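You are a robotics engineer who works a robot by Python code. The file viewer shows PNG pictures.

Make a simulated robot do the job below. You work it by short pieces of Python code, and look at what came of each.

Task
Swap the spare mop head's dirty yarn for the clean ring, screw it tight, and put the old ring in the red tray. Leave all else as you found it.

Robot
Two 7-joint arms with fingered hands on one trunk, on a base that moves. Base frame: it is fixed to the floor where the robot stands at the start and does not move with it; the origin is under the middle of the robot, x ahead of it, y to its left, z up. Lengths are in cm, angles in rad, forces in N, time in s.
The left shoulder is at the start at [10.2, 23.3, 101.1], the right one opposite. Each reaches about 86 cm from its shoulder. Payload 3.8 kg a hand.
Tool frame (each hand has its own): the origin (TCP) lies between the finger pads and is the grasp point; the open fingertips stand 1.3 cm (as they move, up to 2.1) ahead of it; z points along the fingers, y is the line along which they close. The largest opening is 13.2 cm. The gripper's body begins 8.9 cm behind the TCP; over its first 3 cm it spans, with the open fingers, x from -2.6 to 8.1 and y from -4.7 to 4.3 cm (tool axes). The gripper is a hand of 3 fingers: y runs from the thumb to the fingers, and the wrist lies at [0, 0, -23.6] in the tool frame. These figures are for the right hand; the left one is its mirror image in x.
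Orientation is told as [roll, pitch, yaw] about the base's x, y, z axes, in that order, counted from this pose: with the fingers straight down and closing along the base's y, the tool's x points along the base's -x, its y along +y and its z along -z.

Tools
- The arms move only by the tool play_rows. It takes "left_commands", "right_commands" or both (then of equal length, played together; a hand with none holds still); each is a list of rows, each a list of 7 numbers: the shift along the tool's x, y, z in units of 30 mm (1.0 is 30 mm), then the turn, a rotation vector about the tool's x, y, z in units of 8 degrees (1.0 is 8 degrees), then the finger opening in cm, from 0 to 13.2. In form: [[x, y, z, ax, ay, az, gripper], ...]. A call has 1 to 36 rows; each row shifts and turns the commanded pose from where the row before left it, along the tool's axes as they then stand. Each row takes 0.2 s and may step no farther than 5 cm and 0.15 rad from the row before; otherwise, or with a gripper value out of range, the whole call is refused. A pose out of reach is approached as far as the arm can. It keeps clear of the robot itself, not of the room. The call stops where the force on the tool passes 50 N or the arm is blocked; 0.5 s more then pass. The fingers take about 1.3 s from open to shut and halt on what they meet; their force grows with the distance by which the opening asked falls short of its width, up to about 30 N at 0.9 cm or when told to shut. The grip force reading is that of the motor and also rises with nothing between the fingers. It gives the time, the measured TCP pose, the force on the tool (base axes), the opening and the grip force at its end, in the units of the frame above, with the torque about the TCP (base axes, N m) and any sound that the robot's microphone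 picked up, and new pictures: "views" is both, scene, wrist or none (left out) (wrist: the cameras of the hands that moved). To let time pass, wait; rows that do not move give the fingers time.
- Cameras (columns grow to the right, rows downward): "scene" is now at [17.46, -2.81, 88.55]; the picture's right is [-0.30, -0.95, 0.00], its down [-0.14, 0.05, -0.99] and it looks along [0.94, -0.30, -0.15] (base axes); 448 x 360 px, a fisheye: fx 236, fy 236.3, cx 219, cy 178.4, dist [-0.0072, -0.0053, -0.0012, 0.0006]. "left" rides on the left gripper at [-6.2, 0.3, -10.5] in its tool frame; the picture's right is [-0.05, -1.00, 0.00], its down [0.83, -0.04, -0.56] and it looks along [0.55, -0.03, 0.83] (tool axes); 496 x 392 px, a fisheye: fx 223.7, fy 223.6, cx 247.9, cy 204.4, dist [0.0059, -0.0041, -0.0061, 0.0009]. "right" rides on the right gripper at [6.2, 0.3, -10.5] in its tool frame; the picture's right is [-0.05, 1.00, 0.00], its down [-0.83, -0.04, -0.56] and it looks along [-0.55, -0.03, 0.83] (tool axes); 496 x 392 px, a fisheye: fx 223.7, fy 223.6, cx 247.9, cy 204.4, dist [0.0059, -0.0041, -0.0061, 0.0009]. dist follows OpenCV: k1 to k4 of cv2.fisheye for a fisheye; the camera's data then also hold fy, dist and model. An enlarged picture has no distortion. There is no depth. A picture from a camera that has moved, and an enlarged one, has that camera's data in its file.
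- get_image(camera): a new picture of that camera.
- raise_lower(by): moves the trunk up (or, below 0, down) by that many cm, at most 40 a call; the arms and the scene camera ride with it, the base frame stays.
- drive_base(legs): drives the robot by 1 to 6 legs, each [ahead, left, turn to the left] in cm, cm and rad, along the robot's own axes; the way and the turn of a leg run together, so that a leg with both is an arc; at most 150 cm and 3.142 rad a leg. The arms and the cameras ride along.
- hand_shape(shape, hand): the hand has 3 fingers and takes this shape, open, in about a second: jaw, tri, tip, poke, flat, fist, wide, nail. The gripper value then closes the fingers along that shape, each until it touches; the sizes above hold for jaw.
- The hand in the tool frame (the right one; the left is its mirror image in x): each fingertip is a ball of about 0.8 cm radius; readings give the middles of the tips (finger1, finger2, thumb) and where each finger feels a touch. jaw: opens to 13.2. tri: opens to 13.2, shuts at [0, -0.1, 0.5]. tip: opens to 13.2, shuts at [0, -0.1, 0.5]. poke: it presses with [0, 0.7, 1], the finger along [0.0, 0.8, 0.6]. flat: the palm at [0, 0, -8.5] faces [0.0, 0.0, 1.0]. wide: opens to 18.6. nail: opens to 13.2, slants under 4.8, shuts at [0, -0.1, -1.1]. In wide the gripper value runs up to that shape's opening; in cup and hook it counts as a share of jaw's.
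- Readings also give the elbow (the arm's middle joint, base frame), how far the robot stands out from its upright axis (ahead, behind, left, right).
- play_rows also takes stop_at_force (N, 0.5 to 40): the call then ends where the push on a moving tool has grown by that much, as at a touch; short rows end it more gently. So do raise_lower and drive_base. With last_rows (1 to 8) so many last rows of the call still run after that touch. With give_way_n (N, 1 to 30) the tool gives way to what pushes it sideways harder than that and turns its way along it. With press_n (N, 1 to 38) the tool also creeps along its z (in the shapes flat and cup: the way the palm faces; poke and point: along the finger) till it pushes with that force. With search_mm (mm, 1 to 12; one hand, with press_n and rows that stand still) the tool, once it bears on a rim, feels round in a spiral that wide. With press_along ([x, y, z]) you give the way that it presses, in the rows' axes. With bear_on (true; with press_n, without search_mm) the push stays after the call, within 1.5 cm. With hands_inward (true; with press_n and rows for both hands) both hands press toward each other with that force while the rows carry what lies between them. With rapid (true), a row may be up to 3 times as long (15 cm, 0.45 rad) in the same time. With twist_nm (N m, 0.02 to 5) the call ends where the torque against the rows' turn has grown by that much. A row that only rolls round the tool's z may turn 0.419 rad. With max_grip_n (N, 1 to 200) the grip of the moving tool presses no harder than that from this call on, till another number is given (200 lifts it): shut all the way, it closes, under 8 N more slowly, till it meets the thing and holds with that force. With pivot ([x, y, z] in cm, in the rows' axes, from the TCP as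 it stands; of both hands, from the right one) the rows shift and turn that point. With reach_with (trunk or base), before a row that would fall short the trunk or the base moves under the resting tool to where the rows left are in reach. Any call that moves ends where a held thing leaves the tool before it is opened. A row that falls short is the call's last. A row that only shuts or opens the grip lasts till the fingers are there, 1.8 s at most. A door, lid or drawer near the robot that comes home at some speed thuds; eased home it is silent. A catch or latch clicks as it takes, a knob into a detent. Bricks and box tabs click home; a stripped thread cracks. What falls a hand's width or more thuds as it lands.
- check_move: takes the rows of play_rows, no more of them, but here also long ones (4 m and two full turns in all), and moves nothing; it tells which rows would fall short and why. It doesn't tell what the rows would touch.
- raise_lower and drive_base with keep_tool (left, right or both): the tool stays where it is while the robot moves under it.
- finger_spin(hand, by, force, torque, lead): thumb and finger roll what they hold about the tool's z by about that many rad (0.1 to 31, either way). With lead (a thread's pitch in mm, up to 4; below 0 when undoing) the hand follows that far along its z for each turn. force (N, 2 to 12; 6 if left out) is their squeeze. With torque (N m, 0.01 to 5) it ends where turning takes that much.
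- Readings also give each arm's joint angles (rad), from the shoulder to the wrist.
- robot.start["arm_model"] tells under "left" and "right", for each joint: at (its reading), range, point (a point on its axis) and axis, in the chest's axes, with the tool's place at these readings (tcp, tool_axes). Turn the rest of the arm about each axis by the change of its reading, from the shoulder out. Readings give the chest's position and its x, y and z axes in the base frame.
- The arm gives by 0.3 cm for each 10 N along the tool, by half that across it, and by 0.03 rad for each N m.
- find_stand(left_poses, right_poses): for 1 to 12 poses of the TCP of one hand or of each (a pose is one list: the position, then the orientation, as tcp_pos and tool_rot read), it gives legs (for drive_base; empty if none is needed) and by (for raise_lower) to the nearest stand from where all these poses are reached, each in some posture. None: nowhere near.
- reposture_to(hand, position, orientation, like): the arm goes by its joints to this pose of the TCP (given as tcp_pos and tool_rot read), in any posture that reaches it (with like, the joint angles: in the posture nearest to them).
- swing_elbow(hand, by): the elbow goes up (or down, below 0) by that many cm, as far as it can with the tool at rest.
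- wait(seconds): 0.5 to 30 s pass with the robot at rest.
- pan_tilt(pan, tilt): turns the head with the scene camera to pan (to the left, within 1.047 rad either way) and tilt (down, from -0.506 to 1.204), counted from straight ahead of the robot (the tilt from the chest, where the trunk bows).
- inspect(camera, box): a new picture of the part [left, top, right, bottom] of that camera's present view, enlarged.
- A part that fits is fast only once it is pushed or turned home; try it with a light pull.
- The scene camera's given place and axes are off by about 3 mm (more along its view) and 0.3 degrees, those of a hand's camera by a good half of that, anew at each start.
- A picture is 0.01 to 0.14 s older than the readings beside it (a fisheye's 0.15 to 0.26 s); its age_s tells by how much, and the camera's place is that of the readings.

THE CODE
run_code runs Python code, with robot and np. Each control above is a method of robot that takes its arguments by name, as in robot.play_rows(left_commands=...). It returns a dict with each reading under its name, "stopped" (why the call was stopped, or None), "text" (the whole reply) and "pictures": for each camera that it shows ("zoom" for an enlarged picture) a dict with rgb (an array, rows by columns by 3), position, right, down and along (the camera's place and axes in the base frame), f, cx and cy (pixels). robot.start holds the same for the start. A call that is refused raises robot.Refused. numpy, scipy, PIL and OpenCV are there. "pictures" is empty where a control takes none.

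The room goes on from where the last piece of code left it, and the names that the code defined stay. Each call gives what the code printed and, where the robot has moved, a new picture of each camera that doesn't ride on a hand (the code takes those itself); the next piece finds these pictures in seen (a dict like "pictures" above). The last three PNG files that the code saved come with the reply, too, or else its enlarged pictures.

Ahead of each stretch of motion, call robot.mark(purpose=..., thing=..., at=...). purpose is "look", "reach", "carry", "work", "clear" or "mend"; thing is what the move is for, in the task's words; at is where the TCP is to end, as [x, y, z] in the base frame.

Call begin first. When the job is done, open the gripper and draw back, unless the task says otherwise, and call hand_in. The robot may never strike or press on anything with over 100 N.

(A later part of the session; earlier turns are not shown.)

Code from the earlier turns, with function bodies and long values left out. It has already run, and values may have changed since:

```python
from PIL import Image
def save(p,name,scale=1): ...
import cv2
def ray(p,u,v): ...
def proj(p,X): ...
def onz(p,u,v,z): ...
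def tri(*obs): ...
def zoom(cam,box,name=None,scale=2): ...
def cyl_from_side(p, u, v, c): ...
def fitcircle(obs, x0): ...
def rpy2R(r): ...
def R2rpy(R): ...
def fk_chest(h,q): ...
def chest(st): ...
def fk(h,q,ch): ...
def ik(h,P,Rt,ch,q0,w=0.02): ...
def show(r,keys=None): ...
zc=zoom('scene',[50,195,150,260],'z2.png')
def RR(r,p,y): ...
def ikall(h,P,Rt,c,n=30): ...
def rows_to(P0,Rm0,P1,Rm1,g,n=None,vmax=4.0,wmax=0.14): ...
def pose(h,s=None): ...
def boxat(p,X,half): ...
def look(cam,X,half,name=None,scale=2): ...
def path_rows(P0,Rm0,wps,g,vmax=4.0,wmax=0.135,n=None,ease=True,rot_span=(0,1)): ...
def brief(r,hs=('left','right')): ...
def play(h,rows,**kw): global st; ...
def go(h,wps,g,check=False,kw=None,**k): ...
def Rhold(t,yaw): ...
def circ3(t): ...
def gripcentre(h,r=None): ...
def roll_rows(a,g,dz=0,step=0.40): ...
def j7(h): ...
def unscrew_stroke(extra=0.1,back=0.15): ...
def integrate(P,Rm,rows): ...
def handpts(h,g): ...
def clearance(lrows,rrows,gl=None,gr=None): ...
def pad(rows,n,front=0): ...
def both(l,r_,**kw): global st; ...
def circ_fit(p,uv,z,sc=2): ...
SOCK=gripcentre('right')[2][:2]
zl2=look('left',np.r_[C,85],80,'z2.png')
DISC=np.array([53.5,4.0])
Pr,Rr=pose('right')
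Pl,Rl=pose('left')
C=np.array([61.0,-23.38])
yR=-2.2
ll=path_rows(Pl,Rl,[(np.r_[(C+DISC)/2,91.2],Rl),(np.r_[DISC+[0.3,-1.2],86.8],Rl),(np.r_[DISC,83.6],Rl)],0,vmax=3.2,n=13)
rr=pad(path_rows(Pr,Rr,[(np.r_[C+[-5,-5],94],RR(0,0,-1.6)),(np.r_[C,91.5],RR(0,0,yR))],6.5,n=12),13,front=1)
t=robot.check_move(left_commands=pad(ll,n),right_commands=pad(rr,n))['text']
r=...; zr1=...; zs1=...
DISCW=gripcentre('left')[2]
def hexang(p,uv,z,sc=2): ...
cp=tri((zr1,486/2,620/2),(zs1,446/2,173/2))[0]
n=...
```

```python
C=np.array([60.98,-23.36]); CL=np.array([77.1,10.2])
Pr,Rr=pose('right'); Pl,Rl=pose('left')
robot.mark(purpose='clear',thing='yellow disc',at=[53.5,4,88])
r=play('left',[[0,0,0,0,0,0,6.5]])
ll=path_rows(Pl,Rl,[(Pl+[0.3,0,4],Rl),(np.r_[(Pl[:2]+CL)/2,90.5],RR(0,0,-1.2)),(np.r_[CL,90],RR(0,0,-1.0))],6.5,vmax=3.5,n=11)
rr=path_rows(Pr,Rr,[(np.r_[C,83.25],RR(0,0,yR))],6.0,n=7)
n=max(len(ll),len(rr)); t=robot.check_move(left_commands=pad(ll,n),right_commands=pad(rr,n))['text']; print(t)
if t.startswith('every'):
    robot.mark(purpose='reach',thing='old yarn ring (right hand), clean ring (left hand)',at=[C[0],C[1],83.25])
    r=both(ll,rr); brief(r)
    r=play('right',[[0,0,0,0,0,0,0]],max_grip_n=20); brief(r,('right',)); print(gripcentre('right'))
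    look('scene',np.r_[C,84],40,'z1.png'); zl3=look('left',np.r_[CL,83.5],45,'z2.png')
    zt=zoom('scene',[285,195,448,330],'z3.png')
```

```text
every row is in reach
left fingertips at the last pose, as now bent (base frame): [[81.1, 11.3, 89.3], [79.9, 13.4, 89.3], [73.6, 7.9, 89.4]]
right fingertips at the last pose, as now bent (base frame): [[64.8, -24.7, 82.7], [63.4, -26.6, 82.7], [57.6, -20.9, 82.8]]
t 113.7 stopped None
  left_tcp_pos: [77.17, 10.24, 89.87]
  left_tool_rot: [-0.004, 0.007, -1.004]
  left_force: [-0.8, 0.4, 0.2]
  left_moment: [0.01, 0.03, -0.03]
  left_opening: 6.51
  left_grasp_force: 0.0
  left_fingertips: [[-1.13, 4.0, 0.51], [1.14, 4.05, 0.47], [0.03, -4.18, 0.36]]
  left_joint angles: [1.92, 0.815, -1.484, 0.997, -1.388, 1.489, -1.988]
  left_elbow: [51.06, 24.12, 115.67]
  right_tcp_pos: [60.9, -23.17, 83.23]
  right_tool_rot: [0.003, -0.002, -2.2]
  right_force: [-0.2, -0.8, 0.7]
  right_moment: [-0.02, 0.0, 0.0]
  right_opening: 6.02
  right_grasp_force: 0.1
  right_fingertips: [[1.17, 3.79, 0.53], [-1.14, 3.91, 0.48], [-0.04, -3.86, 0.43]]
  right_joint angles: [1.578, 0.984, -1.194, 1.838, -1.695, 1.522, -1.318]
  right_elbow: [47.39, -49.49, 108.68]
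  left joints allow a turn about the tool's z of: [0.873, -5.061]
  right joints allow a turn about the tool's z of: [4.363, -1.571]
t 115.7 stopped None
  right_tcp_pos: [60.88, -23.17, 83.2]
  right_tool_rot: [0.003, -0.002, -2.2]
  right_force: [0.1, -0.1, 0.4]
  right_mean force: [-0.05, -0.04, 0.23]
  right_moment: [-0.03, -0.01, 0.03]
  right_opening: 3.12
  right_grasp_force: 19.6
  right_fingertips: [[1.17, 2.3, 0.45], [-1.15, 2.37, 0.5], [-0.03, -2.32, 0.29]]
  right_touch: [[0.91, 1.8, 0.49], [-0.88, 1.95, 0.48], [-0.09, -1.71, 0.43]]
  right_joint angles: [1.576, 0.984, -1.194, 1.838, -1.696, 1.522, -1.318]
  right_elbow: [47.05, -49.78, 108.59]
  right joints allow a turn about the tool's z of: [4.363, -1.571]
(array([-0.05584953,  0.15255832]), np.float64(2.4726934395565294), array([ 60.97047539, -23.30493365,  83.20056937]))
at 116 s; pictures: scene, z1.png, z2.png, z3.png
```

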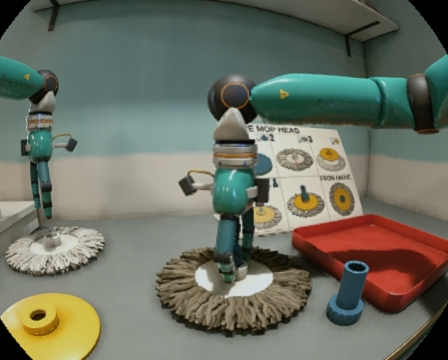

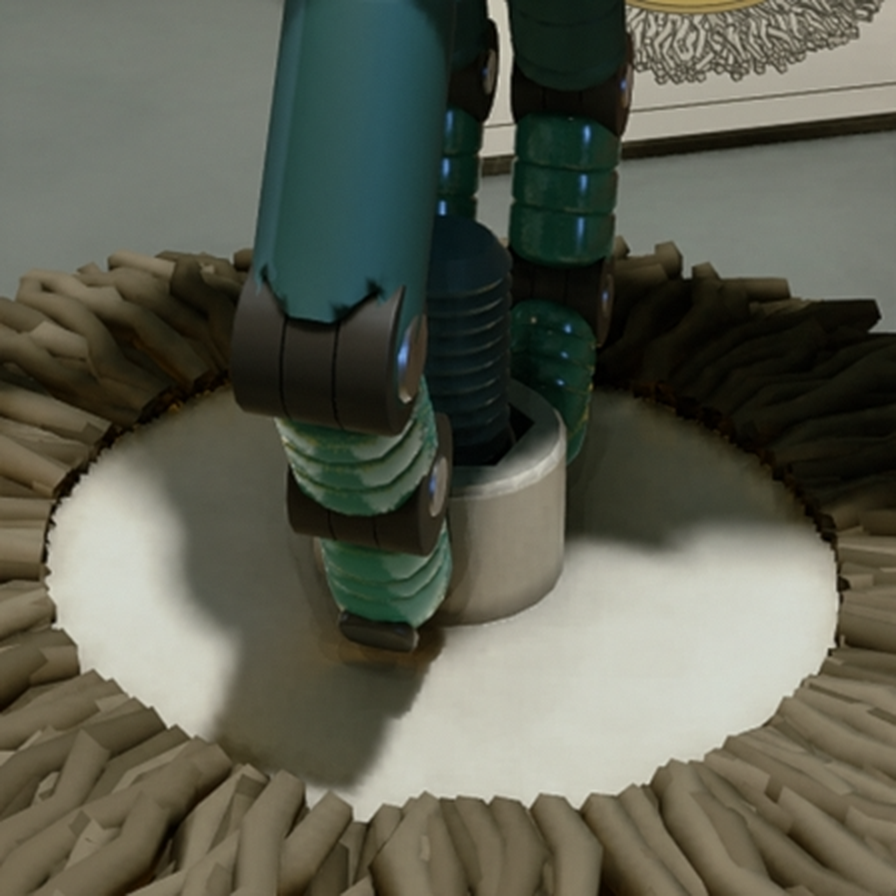

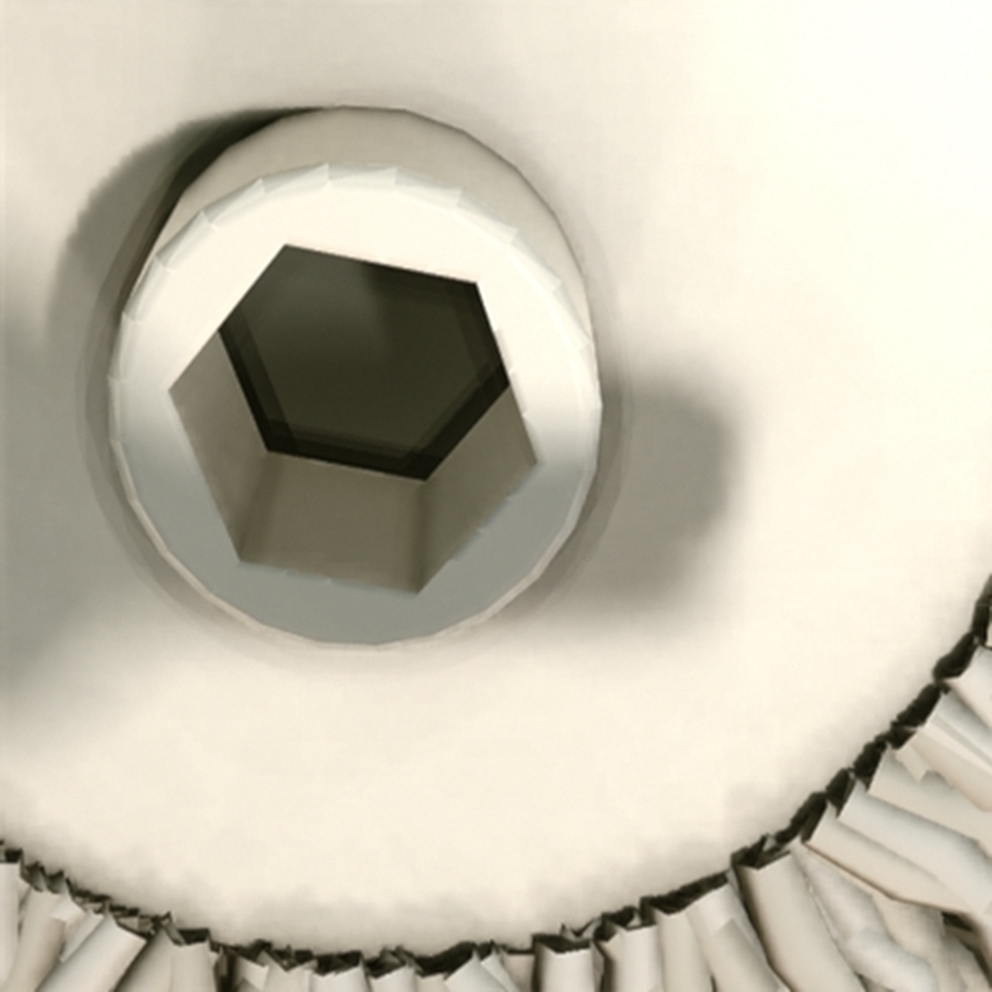

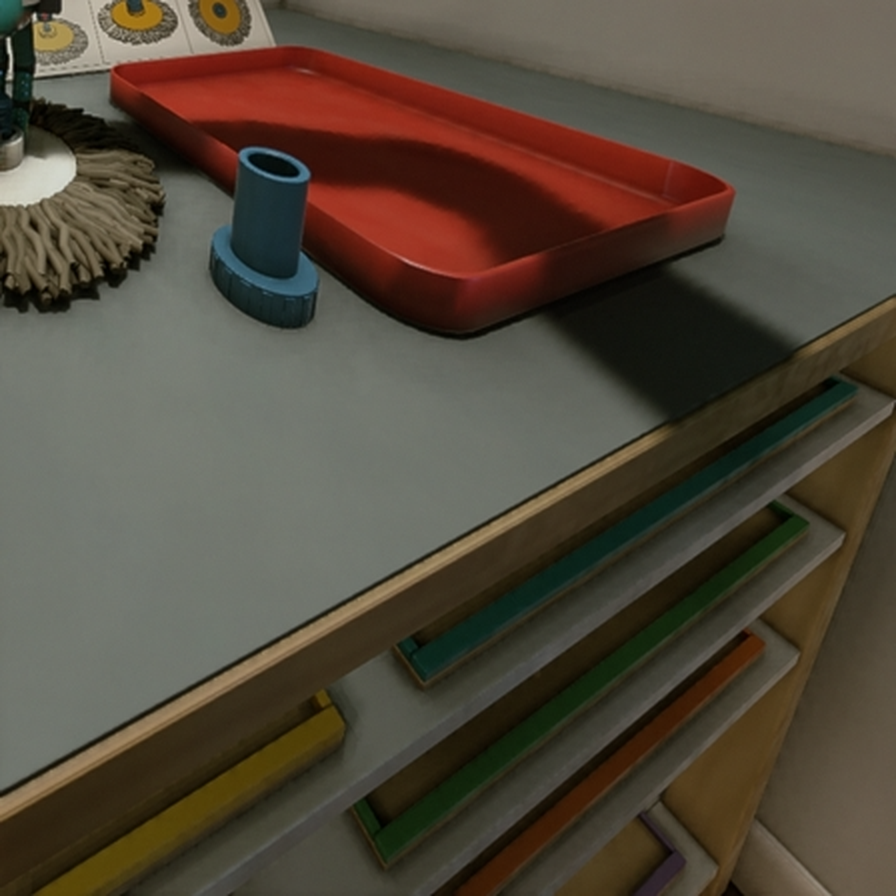

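```python
for z in (83.0,83.2):
    E={n:[onz(zt,u/2,v/2,z)[:2].round(1) for u,v in uv] for n,uv in dict(left=[(130,89),(370,245)],front=[(520,262),(700,200)],right=[(350,60),(660,157)],back=[(150,61),(260,48)]).items()}; print(z,E)
print(hexang(zl3,[(286,244),(476,283),(537,463),(417,592),(240,561),(169,389)],83.6))
robot.mark(purpose='carry',thing='old yarn ring',at=[57,-53.7,83.6])
r=play('right',[[0,0,-d/3,0,0,0,0] for d in (0.3,0.6,0.9,1.2,1.5,1.8,2,1.3)]); brief(r,('right',))
look('scene',np.r_[C,85],70,'z1.png');
```

```text
83.0 {'left': [array([ 65.7, -39.4]), array([ 45.2, -38.8])], 'front': [array([ 42.1, -44.9]), array([ 41.4, -62.6])], 'right': [array([ 64.6, -69.2]), array([ 44.3, -68.5])], 'back': [array([ 71.4, -46.6]), array([ 71. , -63.1])]}
83.2 {'left': [array([ 65.3, -39.1]), array([ 45. , -38.5])], 'front': [array([ 42. , -44.5]), array([ 41.3, -62. ])], 'right': [array([ 64.2, -68.6]), array([ 44.2, -67.9])], 'back': [array([ 71. , -46.2]), array([ 70.5, -62.5])]}
(array([78.421, 10.164]), 1.403, np.float64(24.1), array([23.9, 24.3, 23.8, 24.2, 24.4, 23.8]))
t 117.7 stopped None
  right_tcp_pos: [60.91, -23.23, 92.62]
  right_tool_rot: [0.003, -0.002, -2.2]
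  right_force: [0.9, 0.2, -1.3]
  right_moment: [0.04, 0.02, 0.01]
  right_opening: 3.09
  right_grasp_force: 20.0
  right_fingertips: [[1.21, 2.21, 0.49], [-1.15, 2.37, 0.5], [-0.03, -2.32, 0.29]]
  right_touch: [[0.91, 1.82, 0.48], [-0.85, 1.99, 0.44], [-0.15, -1.76, 0.42]]
  right_joint angles: [1.717, 1.033, -1.094, 1.861, -1.529, 1.672, -1.304]
  right_elbow: [47.74, -49.62, 113.36]
  right joints allow a turn about the tool's z of: [4.189, -1.571]
at 118 s; pictures: scene, z1.png
```

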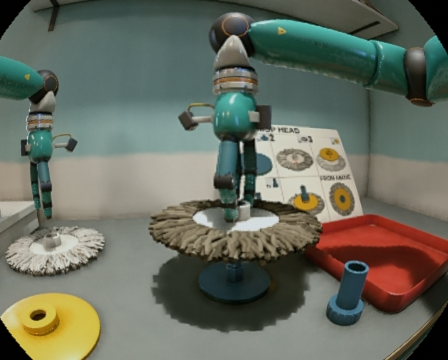

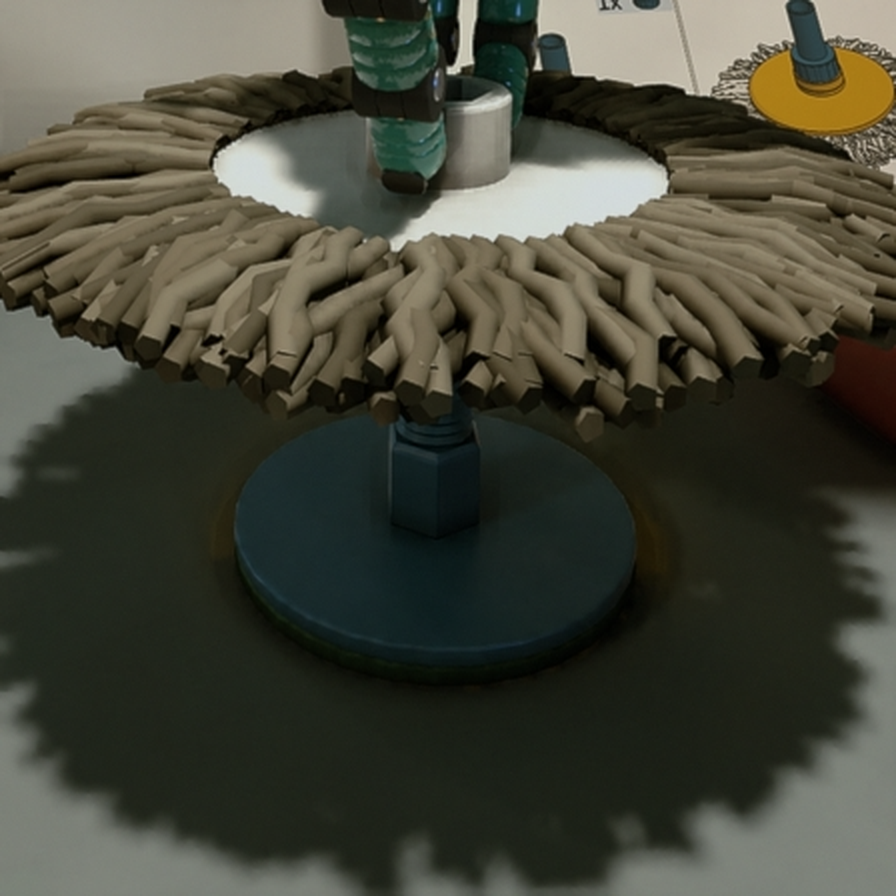

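```python
uv3=[(286,244),(476,283),(537,463),(417,592),(240,561),(169,389)]
for z in (83.2,83.3,83.4): print(z,hexang(zl3,uv3,z)[:3], onz(zc,528/2,344/2,z).round(2))
Pr,Rr=pose('right'); Pl,Rl=pose('left')
CL=hexang(zl3,uv3,83.28)[0]-(Rl@np.array([-0.1,0.27,0]))[:2]; print(CL)
TR=np.array([56.3,-53.8])
rr=path_rows(Pr,Rr,[(np.r_[58.8,-37,93.0],Rr),(np.r_[TR+[0.2,1.2],90.3],Rr),(np.r_[TR,87.3],Rr),(np.r_[TR,84.3],Rr)],0,vmax=3.3,n=14)
ll=path_rows(Pl,Rl,[(np.r_[CL,86.5],Rl),(np.r_[CL,82.95],Rl)],6.0,n=8)
n=max(len(ll),len(rr)); t=robot.check_move(left_commands=pad(ll,n),right_commands=pad(rr,n))['text']; print(t)
if t.startswith('every'):
    robot.mark(purpose='carry',thing='old yarn ring',at=[56.3,-53.8,83.2])
    r=both(ll,rr); brief(r)
    if not r['stopped']:
        r=play('right',[[0,0,0.25/3,0,0,0,0]]*8,stop_at_force=2.5); brief(r,('right',))
    zp=look('scene',np.r_[C,83.3],24,'z1.png'); look('left',np.r_[CL,83.3],80,'z2.png'); zoom('scene',[285,170,448,320],'z3.png')
```

```text
83.2 (array([78.363, 10.285]), 1.436, np.float64(24.1)) [78.37 10.43 83.2 ]
83.3 (array([78.378, 10.255]), 1.428, np.float64(24.1)) [78.05 10.35 83.3 ]
83.4 (array([78.392, 10.224]), 1.42, np.float64(24.1)) [77.73 10.28 83.4 ]
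[78.09358998 10.20010737]
every row is in reach
left fingertips at the last pose, as now bent (base frame): [[82.1, 11.2, 82.4], [80.9, 13.3, 82.4], [74.5, 7.8, 82.5]]
right fingertips at the last pose, as now bent (base frame): [[58.7, -54.2, 83.8], [57.5, -56.2, 83.8], [54.4, -52.5, 84.0]]
t 120.9 stopped None
  left_tcp_pos: [78.1, 10.13, 82.9]
  left_tool_rot: [0.0, 0.007, -1.003]
  left_force: [-0.5, -1.0, 0.7]
  left_moment: [0.02, -0.03, 0.01]
  left_opening: 5.95
  left_grasp_force: 0.1
  left_fingertips: [[-1.22, 3.67, 0.52], [1.25, 3.77, 0.45], [-0.03, -3.94, 0.43]]
  left_joint angles: [1.817, 0.726, -1.501, 0.887, -1.426, 1.384, -2.037]
  left_elbow: [51.47, 22.25, 111.9]
  right_tcp_pos: [56.23, -53.91, 84.23]
  right_tool_rot: [0.003, -0.002, -2.2]
  right_force: [-0.9, -0.5, -0.7]
  right_moment: [0.01, 0.0, 0.0]
  right_opening: 3.11
  right_grasp_force: 20.1
  right_fingertips: [[1.21, 2.21, 0.49], [-1.15, 2.37, 0.5], [-0.03, -2.32, 0.29]]
  right_touch: [[0.87, 1.86, 0.49], [-0.86, 1.89, 0.6], [-0.13, -1.57, 0.41]]
  right_joint angles: [1.208, 1.728, -1.073, 1.838, -1.466, 1.26, -2.07]
  right_elbow: [29.17, -63.63, 116.69]
  left joints allow a turn about the tool's z of: [0.873, -5.061]
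  right joints allow a turn about the tool's z of: [5.061, -0.873]
t 122.6 stopped stopped in row 6 (right hand): the force on the tool changed by as much as was asked; the commanded pose now lies on the row's line, as far along as the tool got
  right_tcp_pos: [56.29, -53.86, 83.19]
  right_tool_rot: [0.005, -0.002, -2.2]
  right_force: [0.5, 0.7, 0.9]
  right_moment: [-0.01, -0.06, 0.0]
  right_opening: 3.11
  right_grasp_force: 19.9
  right_fingertips: [[1.21, 2.21, 0.49], [-1.15, 2.37, 0.5], [-0.03, -2.32, 0.29]]
  right_touch: [[0.94, 1.86, 0.53], [-0.87, 1.91, 0.49], [-0.11, -1.71, 0.26]]
  right_joint angles: [1.194, 1.716, -1.08, 1.838, -1.484, 1.241, -2.061]
  right_elbow: [29.58, -63.54, 116.4]
  right joints allow a turn about the tool's z of: [5.061, -0.873]
  stopped in row 6 (right hand): the force on the tool changed by as much as was asked; the commanded pose now lies on the row's line, as far along as the tool got
at 123 s; pictures: scene, z1.png, z2.png, z3.png
```

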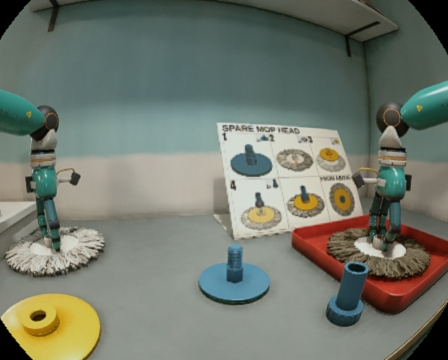

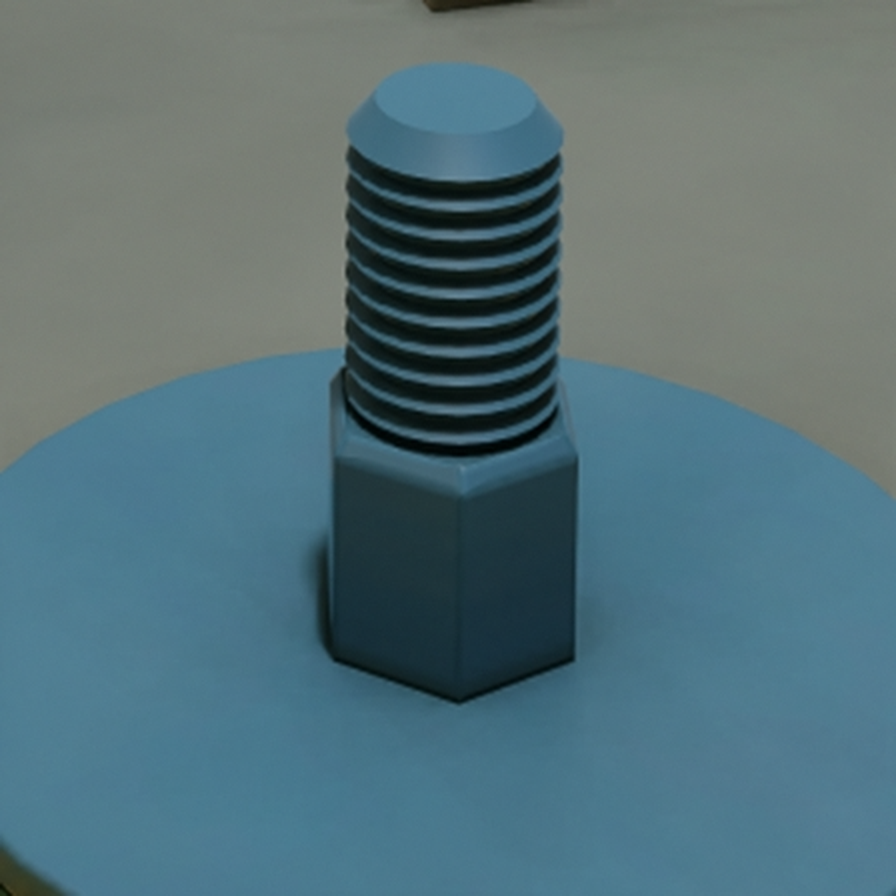

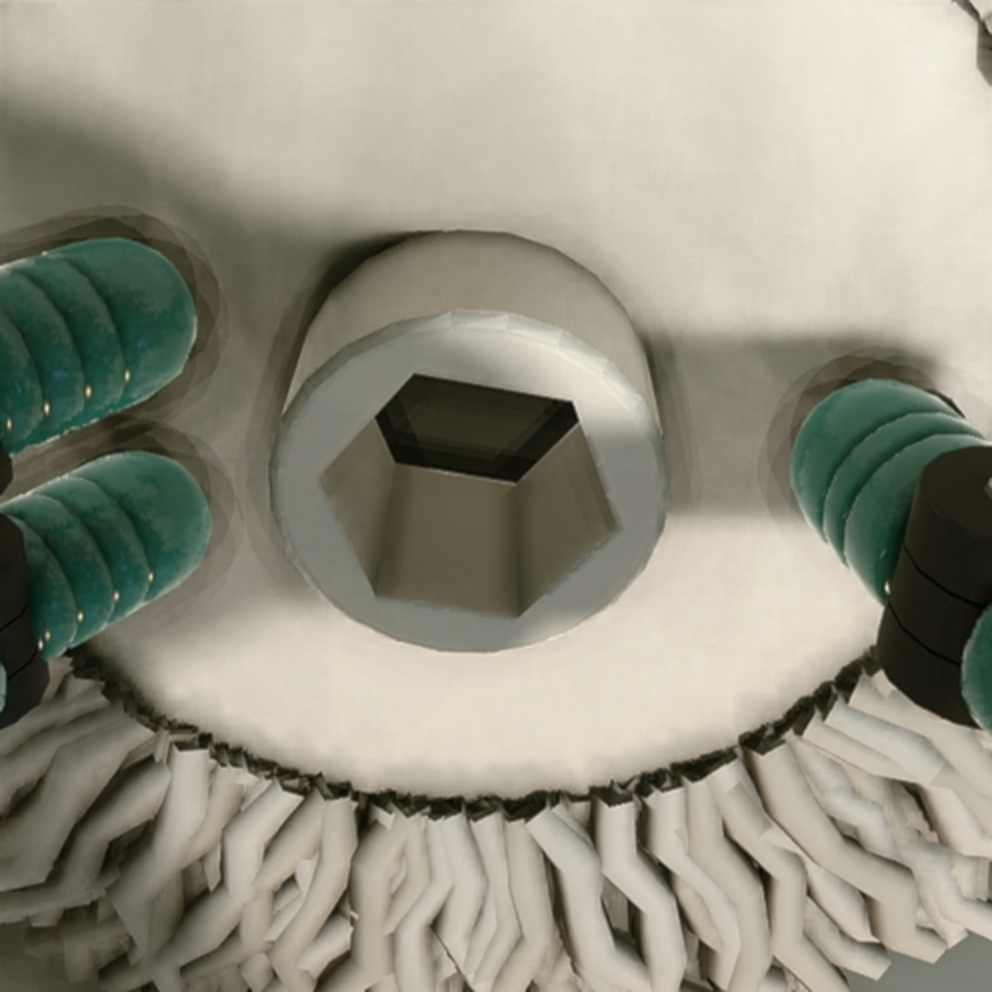

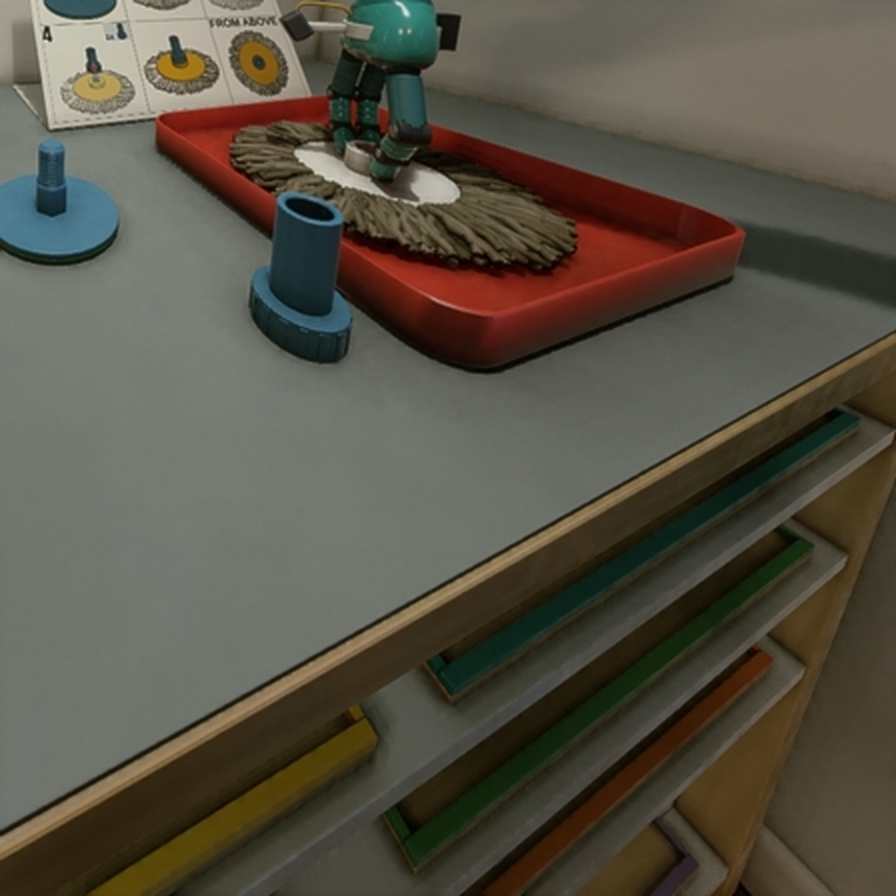

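```python
for z in (80.9,81.1,81.3): print(z,hexang(zp,[(335,658),(459,702),(574,658)],z), )
print('top',onz(zp,456/2,98/2,86.55))
for n,(u,v) in dict(hexTop=(577,458),hexTopFar=(333,380),hexbot=(574,658)).items(): print(n,cyl_from_side(zp,u/2,v/2,C))
def enh(p,box,g=0.45,s=5):
    a=np.asarray(p['rgb']).astype(float)[box[1]:box[3],box[0]:box[2]]
    a=(np.clip(a/110,0,1)**g*255).astype(np.uint8); return cv2.resize(a,None,fx=s,fy=s,interpolation=cv2.INTER_CUBIC)
Image.fromarray(enh(zr1,(130,130,360,330),s=4)).save('z1.png')
Image.fromarray(enh(zs1,(130,170,320,290),g=0.7)).save('z2.png')
```

```text
80.9 (array([ 61.199, -23.667]), 1.372, np.float64(-17.7), array([41.3, 42.1, 43.5]))
81.1 (array([ 60.913, -23.551]), 1.358, np.float64(-17.7), array([41.3, 42.1, 43.5]))
81.3 (array([ 60.627, -23.436]), 1.345, np.float64(-17.7), array([41.2, 42.1, 43.5]))
top [ 61.20510142 -23.66994617  86.55      ]
hexTop (np.float64(1.45), np.float64(82.95))
hexTopFar (np.float64(1.0), np.float64(83.68))
hexbot (np.float64(1.46), np.float64(80.77))
at 123 s; pictures: z1.png, z2.png
```

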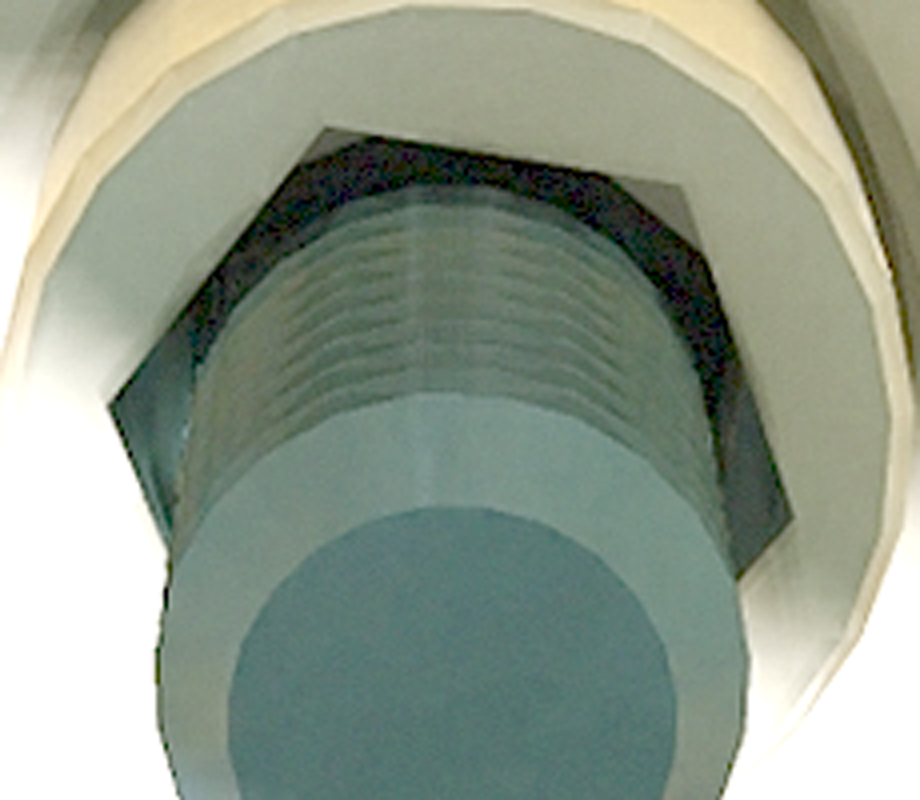

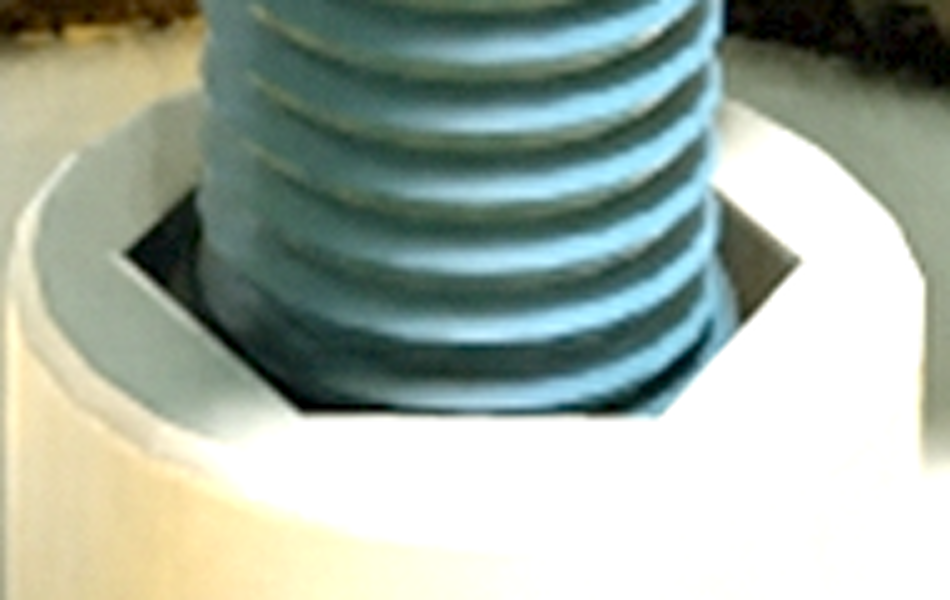

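```python
d=onz(zp,456/2,98/2,86.6)-onz(zs1,446/2,173/2,86.6); print('post shift',d.round(2),onz(zs1,446/2,173/2,86.6).round(2))
robot.mark(purpose='clear',thing='old yarn ring (right hand lets go; left grips the clean ring)',at=[56.3,-53.8,90])
r=both([[0,0,0,0,0,0,0]],[[0,0,0,0,0,0,6.0]],max_grip_n=20); brief(r); print(gripcentre('left'))
zl4=look('left',np.r_[CL,83.3],60,'z1.png')
```

```text
post shift [ 0.01 -0.1   0.  ] [ 61.1  -23.53  86.6 ]
t 124.5 stopped None
  left_tcp_pos: [78.08, 10.13, 82.86]
  left_tool_rot: [0.0, 0.007, -1.003]
  left_force: [-0.1, 0.8, -0.1]
  left_mean force: [0.03, 0.03, 0.02]
  left_moment: [0.02, 0.02, 0.03]
  left_opening: 3.11
  left_grasp_force: 20.0
  left_fingertips: [[-1.25, 2.22, 0.43], [1.22, 2.26, 0.56], [0.03, -2.46, 0.38]]
  left_touch: [[-0.89, 1.73, 0.54], [0.79, 1.81, 0.5], [-0.01, -1.72, 0.47]]
  left_joint angles: [1.815, 0.726, -1.501, 0.887, -1.426, 1.384, -2.037]
  left_elbow: [51.47, 22.25, 111.9]
  right_tcp_pos: [56.25, -53.89, 83.21]
  right_tool_rot: [0.003, -0.002, -2.2]
  right_force: [0.6, -0.1, -0.1]
  right_mean force: [0.17, -0.29, 0.19]
  right_moment: [0.03, -0.04, 0.02]
  right_opening: 5.93
  right_grasp_force: 0.1
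  right_fingertips: [[1.21, 3.7, 0.46], [-1.19, 3.88, 0.47], [0.04, -3.94, 0.37]]
  right_joint angles: [1.194, 1.717, -1.08, 1.836, -1.48, 1.241, -2.063]
  right_elbow: [29.58, -63.54, 116.4]
  left joints allow a turn about the tool's z of: [0.873, -5.061]
  right joints allow a turn about the tool's z of: [5.061, -0.873]
(array([0.02042633, 0.05242429]), np.float64(2.5124425349485593), array([78.11321379, 10.17541327, 82.86014298]))
at 125 s; pictures: scene, z1.png
```

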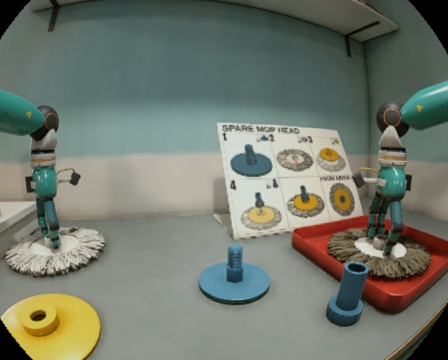

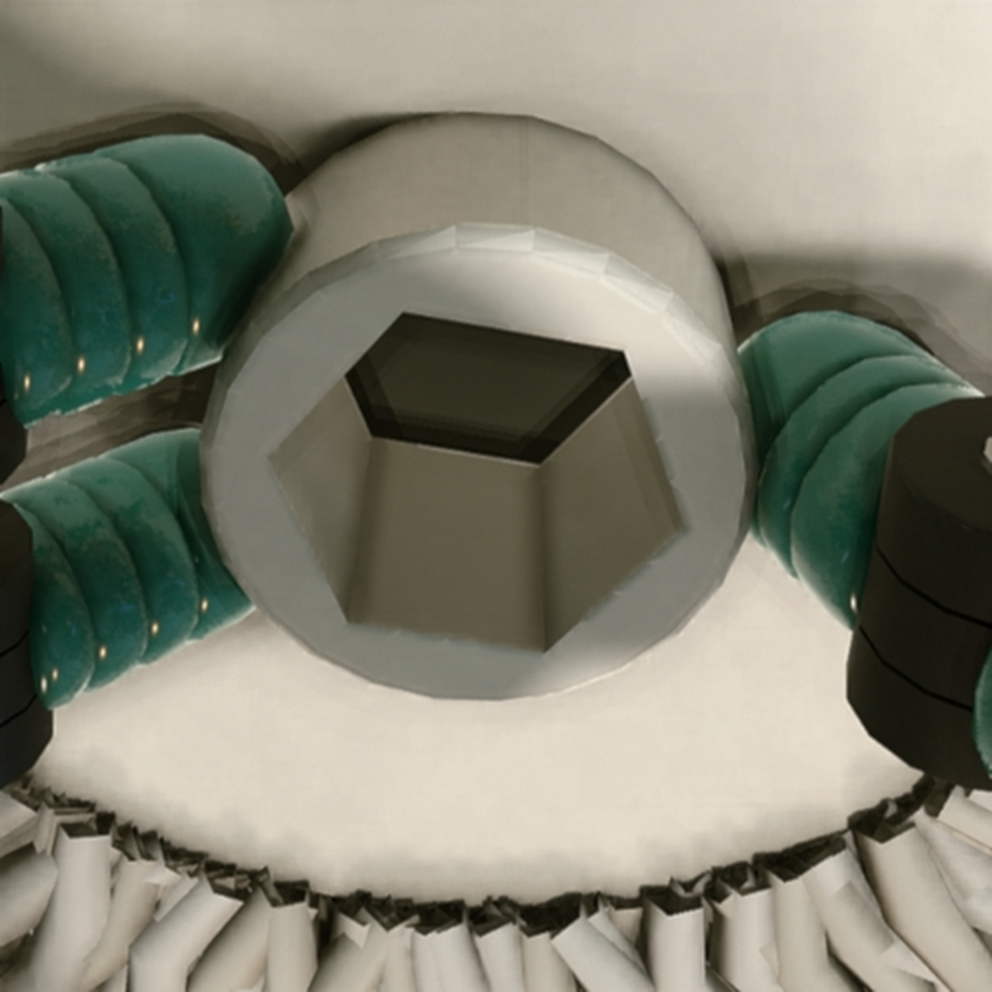

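```python
print(hexang(zl4,[(404,312),(624,350),(684,528),(546,652),(347,622),(270,458)],83.27))
Pr,Rr=pose('right'); Pl,Rl=pose('left')
C=np.array([61.03,-23.44]); yC=-1.003-np.radians(24.1-12.0); RC=RR(0,0,yC)
off=(RC@np.array([0.02,0.05,0]))[:2]
ll=path_rows(Pl,Rl,[(Pl+[-0.2,-0.3,3.5],Rl),(np.r_[Pl[:2]*0.7+C*0.3,91],RR(0,0,-1.08)),(np.r_[Pl[:2]*0.12+C*0.88,91.8],RC),(np.r_[C-off,90.0],RC)],0,vmax=3.3,n=16)
rr=path_rows(Pr,Rr,[(Pr+[0,0,4],Rr),(np.array([52,-48,93]),RR(0,0,-1.6)),(np.array([48.5,-42,94]),RR(0,0,-0.9))],6.0,n=14)
n=max(len(ll),len(rr)); t=robot.check_move(left_commands=pad(ll,n),right_commands=pad(rr,n))['text']; print(t,clearance(pad(ll,n),pad(rr,n),gl=3.2))
if t.startswith('every'):
    robot.mark(purpose='carry',thing='clean yarn ring',at=[C[0],C[1],83.3])
    r=both(ll,rr); brief(r); print(gripcentre('left'))
    zl5=look('left',np.r_[C,89.5],60,'z1.png'); look('scene',np.r_[C,86],80,'z2.png')
```

```text
(array([78.221, 10.271]), 1.446, np.float64(24.3), array([24.3, 24.6, 24.1, 24.5, 24.1, 24.1]))
every row is in reach
left fingertips at the last pose, as now bent (base frame): [[63.5, -23.9, 89.6], [62.7, -21.6, 89.6], [58.7, -24.3, 89.7]]
right fingertips at the last pose, as now bent (base frame): [[50.7, -38.8, 93.6], [52.2, -40.6, 93.6], [45.5, -44.4, 93.7]] [52.5 51.9 49.5 45.7 41.6 38.  34.8 31.9 29.1 26.  22.  18.3 15.  12.2
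 10.2  9.3]
t 128.1 stopped None
  left_tcp_pos: [60.96, -23.53, 90.13]
  left_tool_rot: [0.003, -0.004, -1.214]
  left_force: [0.6, 0.7, -1.1]
  left_moment: [0.01, 0.06, -0.02]
  left_opening: 3.09
  left_grasp_force: 20.7
  left_fingertips: [[-1.25, 2.22, 0.43], [1.22, 2.26, 0.56], [0.03, -2.46, 0.38]]
  left_touch: [[-0.89, 1.73, 0.42], [0.92, 1.8, 0.4], [0.02, -1.88, 0.41]]
  left_joint angles: [2.086, 0.223, -1.447, 1.115, -1.405, 1.464, -1.466]
  left_elbow: [50.87, 4.4, 116.59]
  right_tcp_pos: [48.52, -41.96, 94.28]
  right_tool_rot: [0.002, -0.001, -0.9]
  right_force: [-0.3, -0.4, 0.1]
  right_moment: [0.0, -0.03, 0.02]
  right_opening: 5.98
  right_grasp_force: 0.0
  right_fingertips: [[1.21, 3.7, 0.46], [-1.19, 3.88, 0.47], [0.04, -3.94, 0.37]]
  right_joint angles: [1.325, 1.817, -0.845, 2.304, -1.33, 1.466, -2.925]
  right_elbow: [27.31, -63.09, 120.3]
  left joints allow a turn about the tool's z of: [1.396, -4.538]
  right joints allow a turn about the tool's z of: [5.934, 0.0]
(array([0.02042633, 0.05242429]), np.float64(2.5124425349485593), array([ 61.00198787, -23.49254931,  90.13007557]))
at 128 s; pictures: scene, z1.png, z2.png
```

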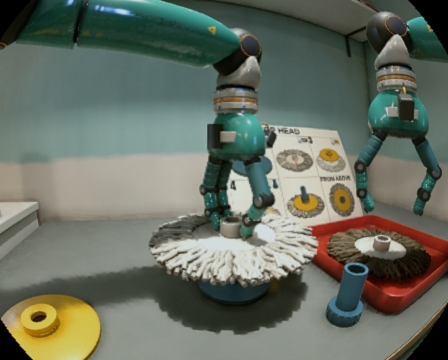

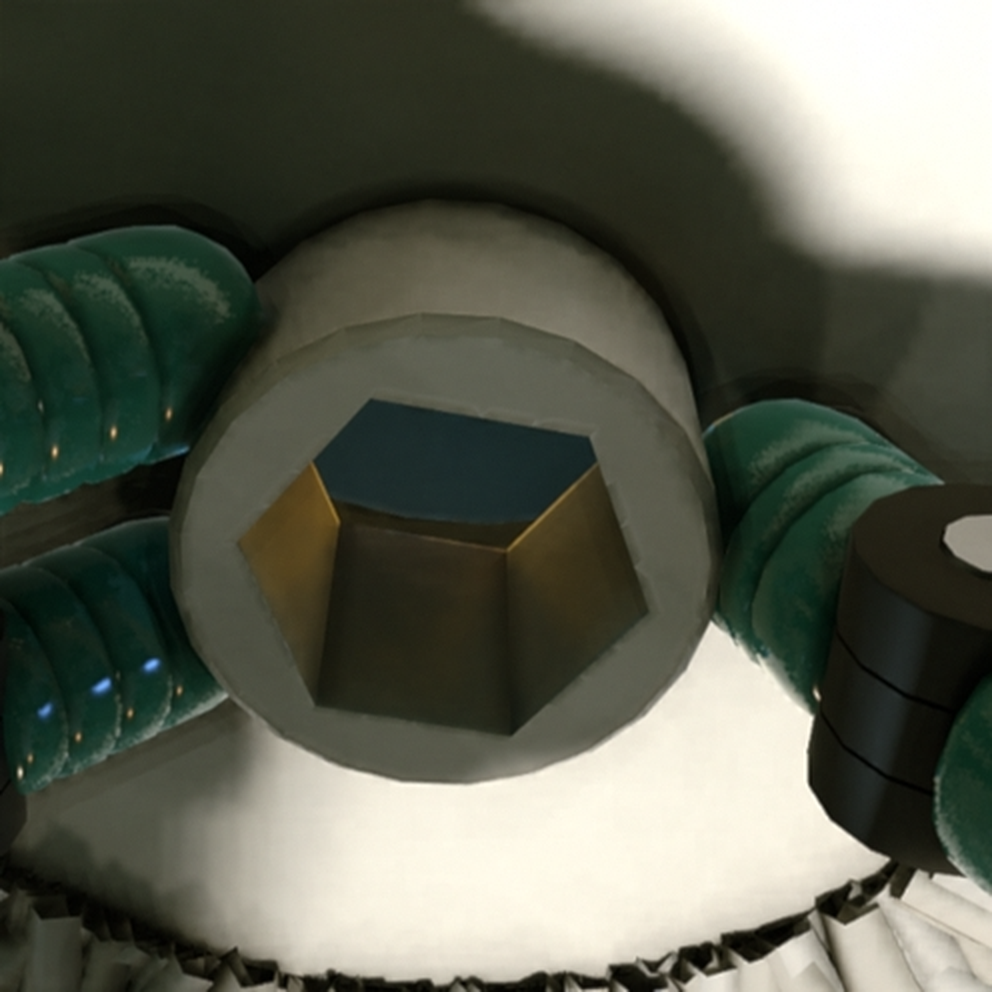

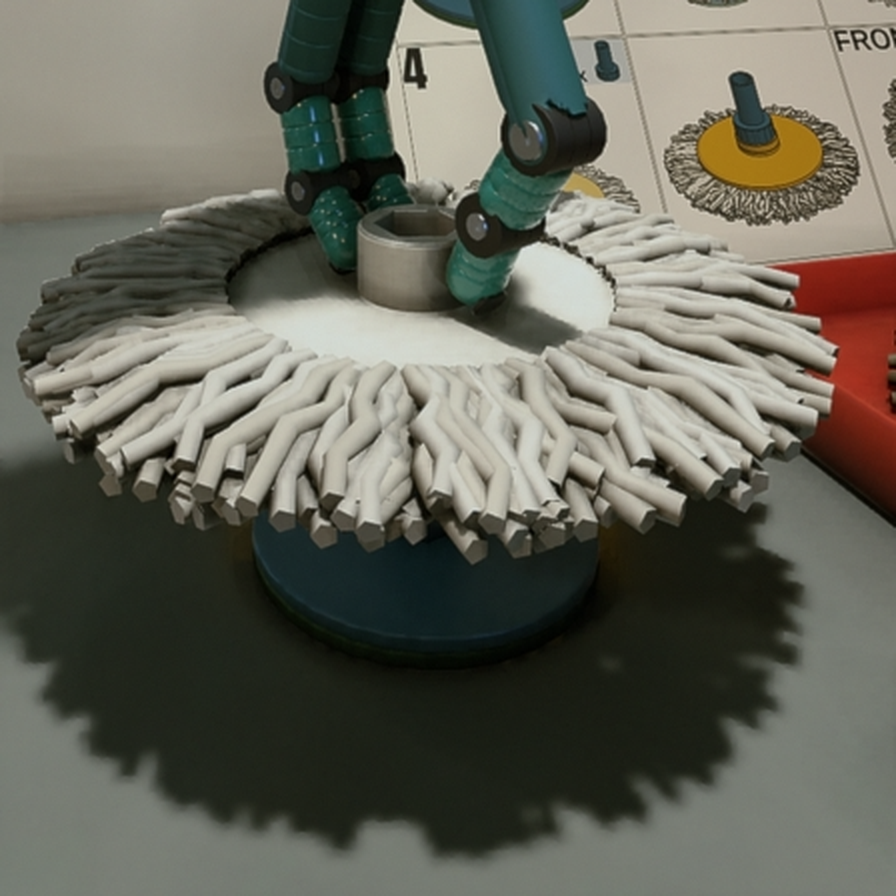

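```python
zs=look('scene',np.r_[C,86],80)
print(onz(zs,412/2,222/2,90.53).round(2), proj(zs,[[61.11,-23.63,90.53],[61.11,-23.63,81]])*2)
r=play('left',[[0,0,0.4/3,0,0,0,0]]*19,stop_at_force=3); brief(r,('left',))
zl6=look('left',np.r_[C,r['left_tcp_pos'][2]],60,'z1.png'); look('scene',np.r_[C,84],80,'z2.png');
```

```text
[ 62.18 -23.51  90.53] [[427.79700562 232.40271895]
 [424.50786505 514.51391634]]
t 132.6 stopped stopped in row 19 (left hand): the force on the tool changed by as much as was asked; the commanded pose now lies on the row's line, as far along as the tool got
  left_tcp_pos: [60.98, -23.48, 82.94]
  left_tool_rot: [0.002, -0.002, -1.218]
  left_force: [-0.7, 0.8, 0.5]
  left_moment: [0.01, 0.01, 0.01]
  left_opening: 3.09
  left_grasp_force: 20.3
  left_fingertips: [[-1.25, 2.22, 0.43], [1.22, 2.26, 0.56], [0.06, -2.41, 0.28]]
  left_touch: [[-0.94, 1.71, 0.52], [0.85, 1.81, 0.58], [-0.06, -1.8, 0.34]]
  left_joint angles: [1.981, 0.178, -1.511, 1.094, -1.478, 1.367, -1.466]
  left_elbow: [50.85, 4.01, 112.47]
  left joints allow a turn about the tool's z of: [1.396, -4.538]
  stopped in row 19 (left hand): the force on the tool changed by as much as was asked; the commanded pose now lies on the row's line, as far along as the tool got
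at 133 s; pictures: scene, z1.png, z2.png
```

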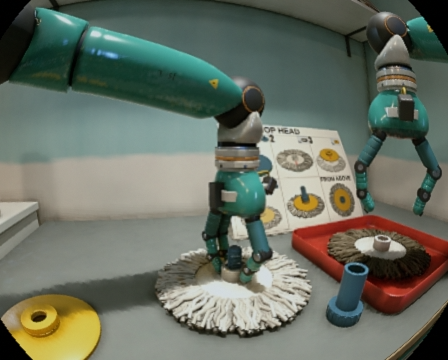

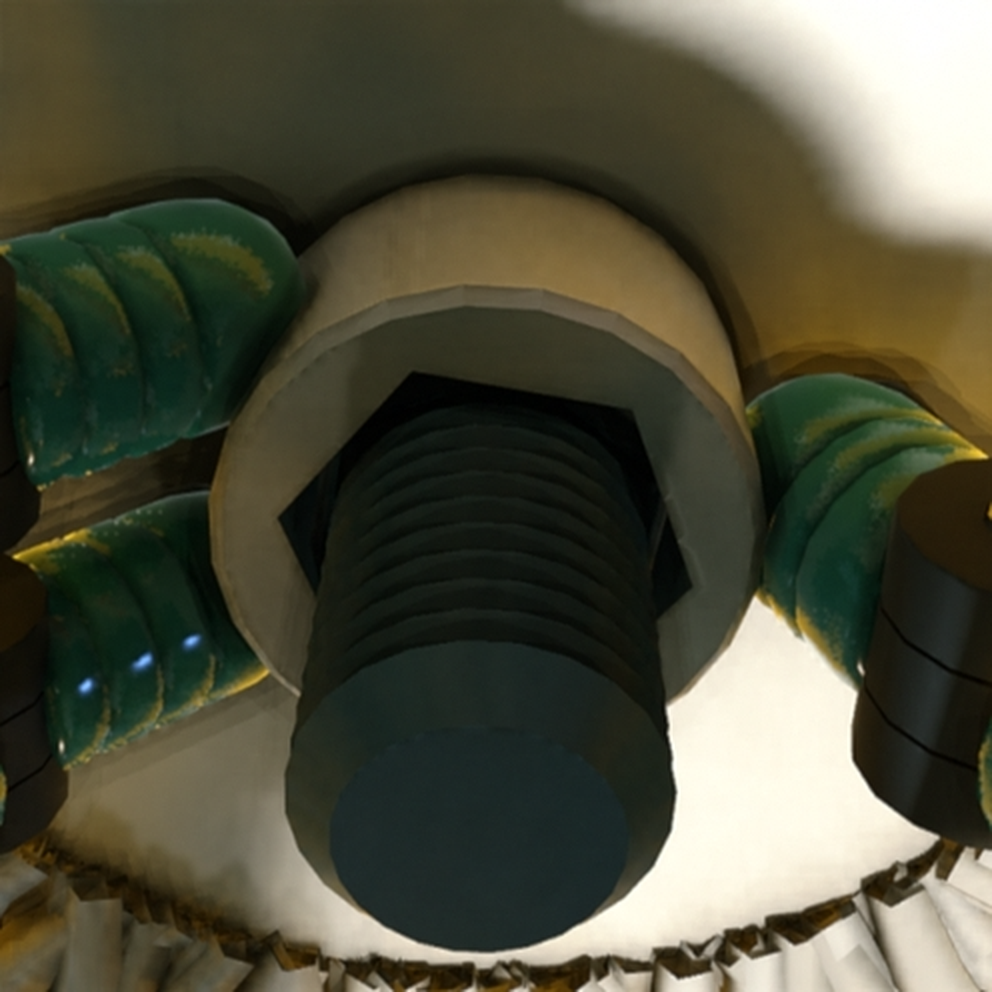

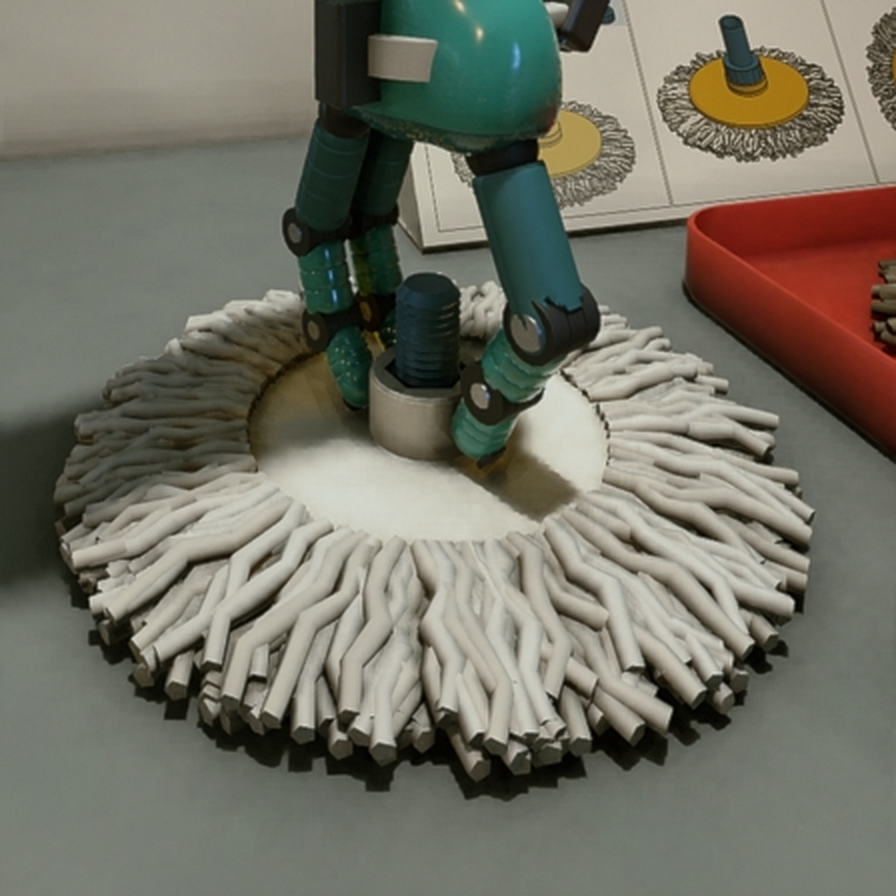

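```python
C=gripcentre('left')[2][:2]; print('post',C)
zr2=look('right',np.r_[SOCK,85],45,'z1.png'); print(proj(zr2,np.r_[SOCK,87.55])*2)
zd=look('scene',np.r_[DISCW[:2],82.5],30,'z2.png'); print(proj(zd,np.r_[DISCW[:2],82.7])*2)
```

```text
post [ 61.04723011 -23.4339373 ]
[[468.72162015 594.49128105]]
[[563.07479562 170.08323007]]
at 133 s; pictures: z1.png, z2.png
```

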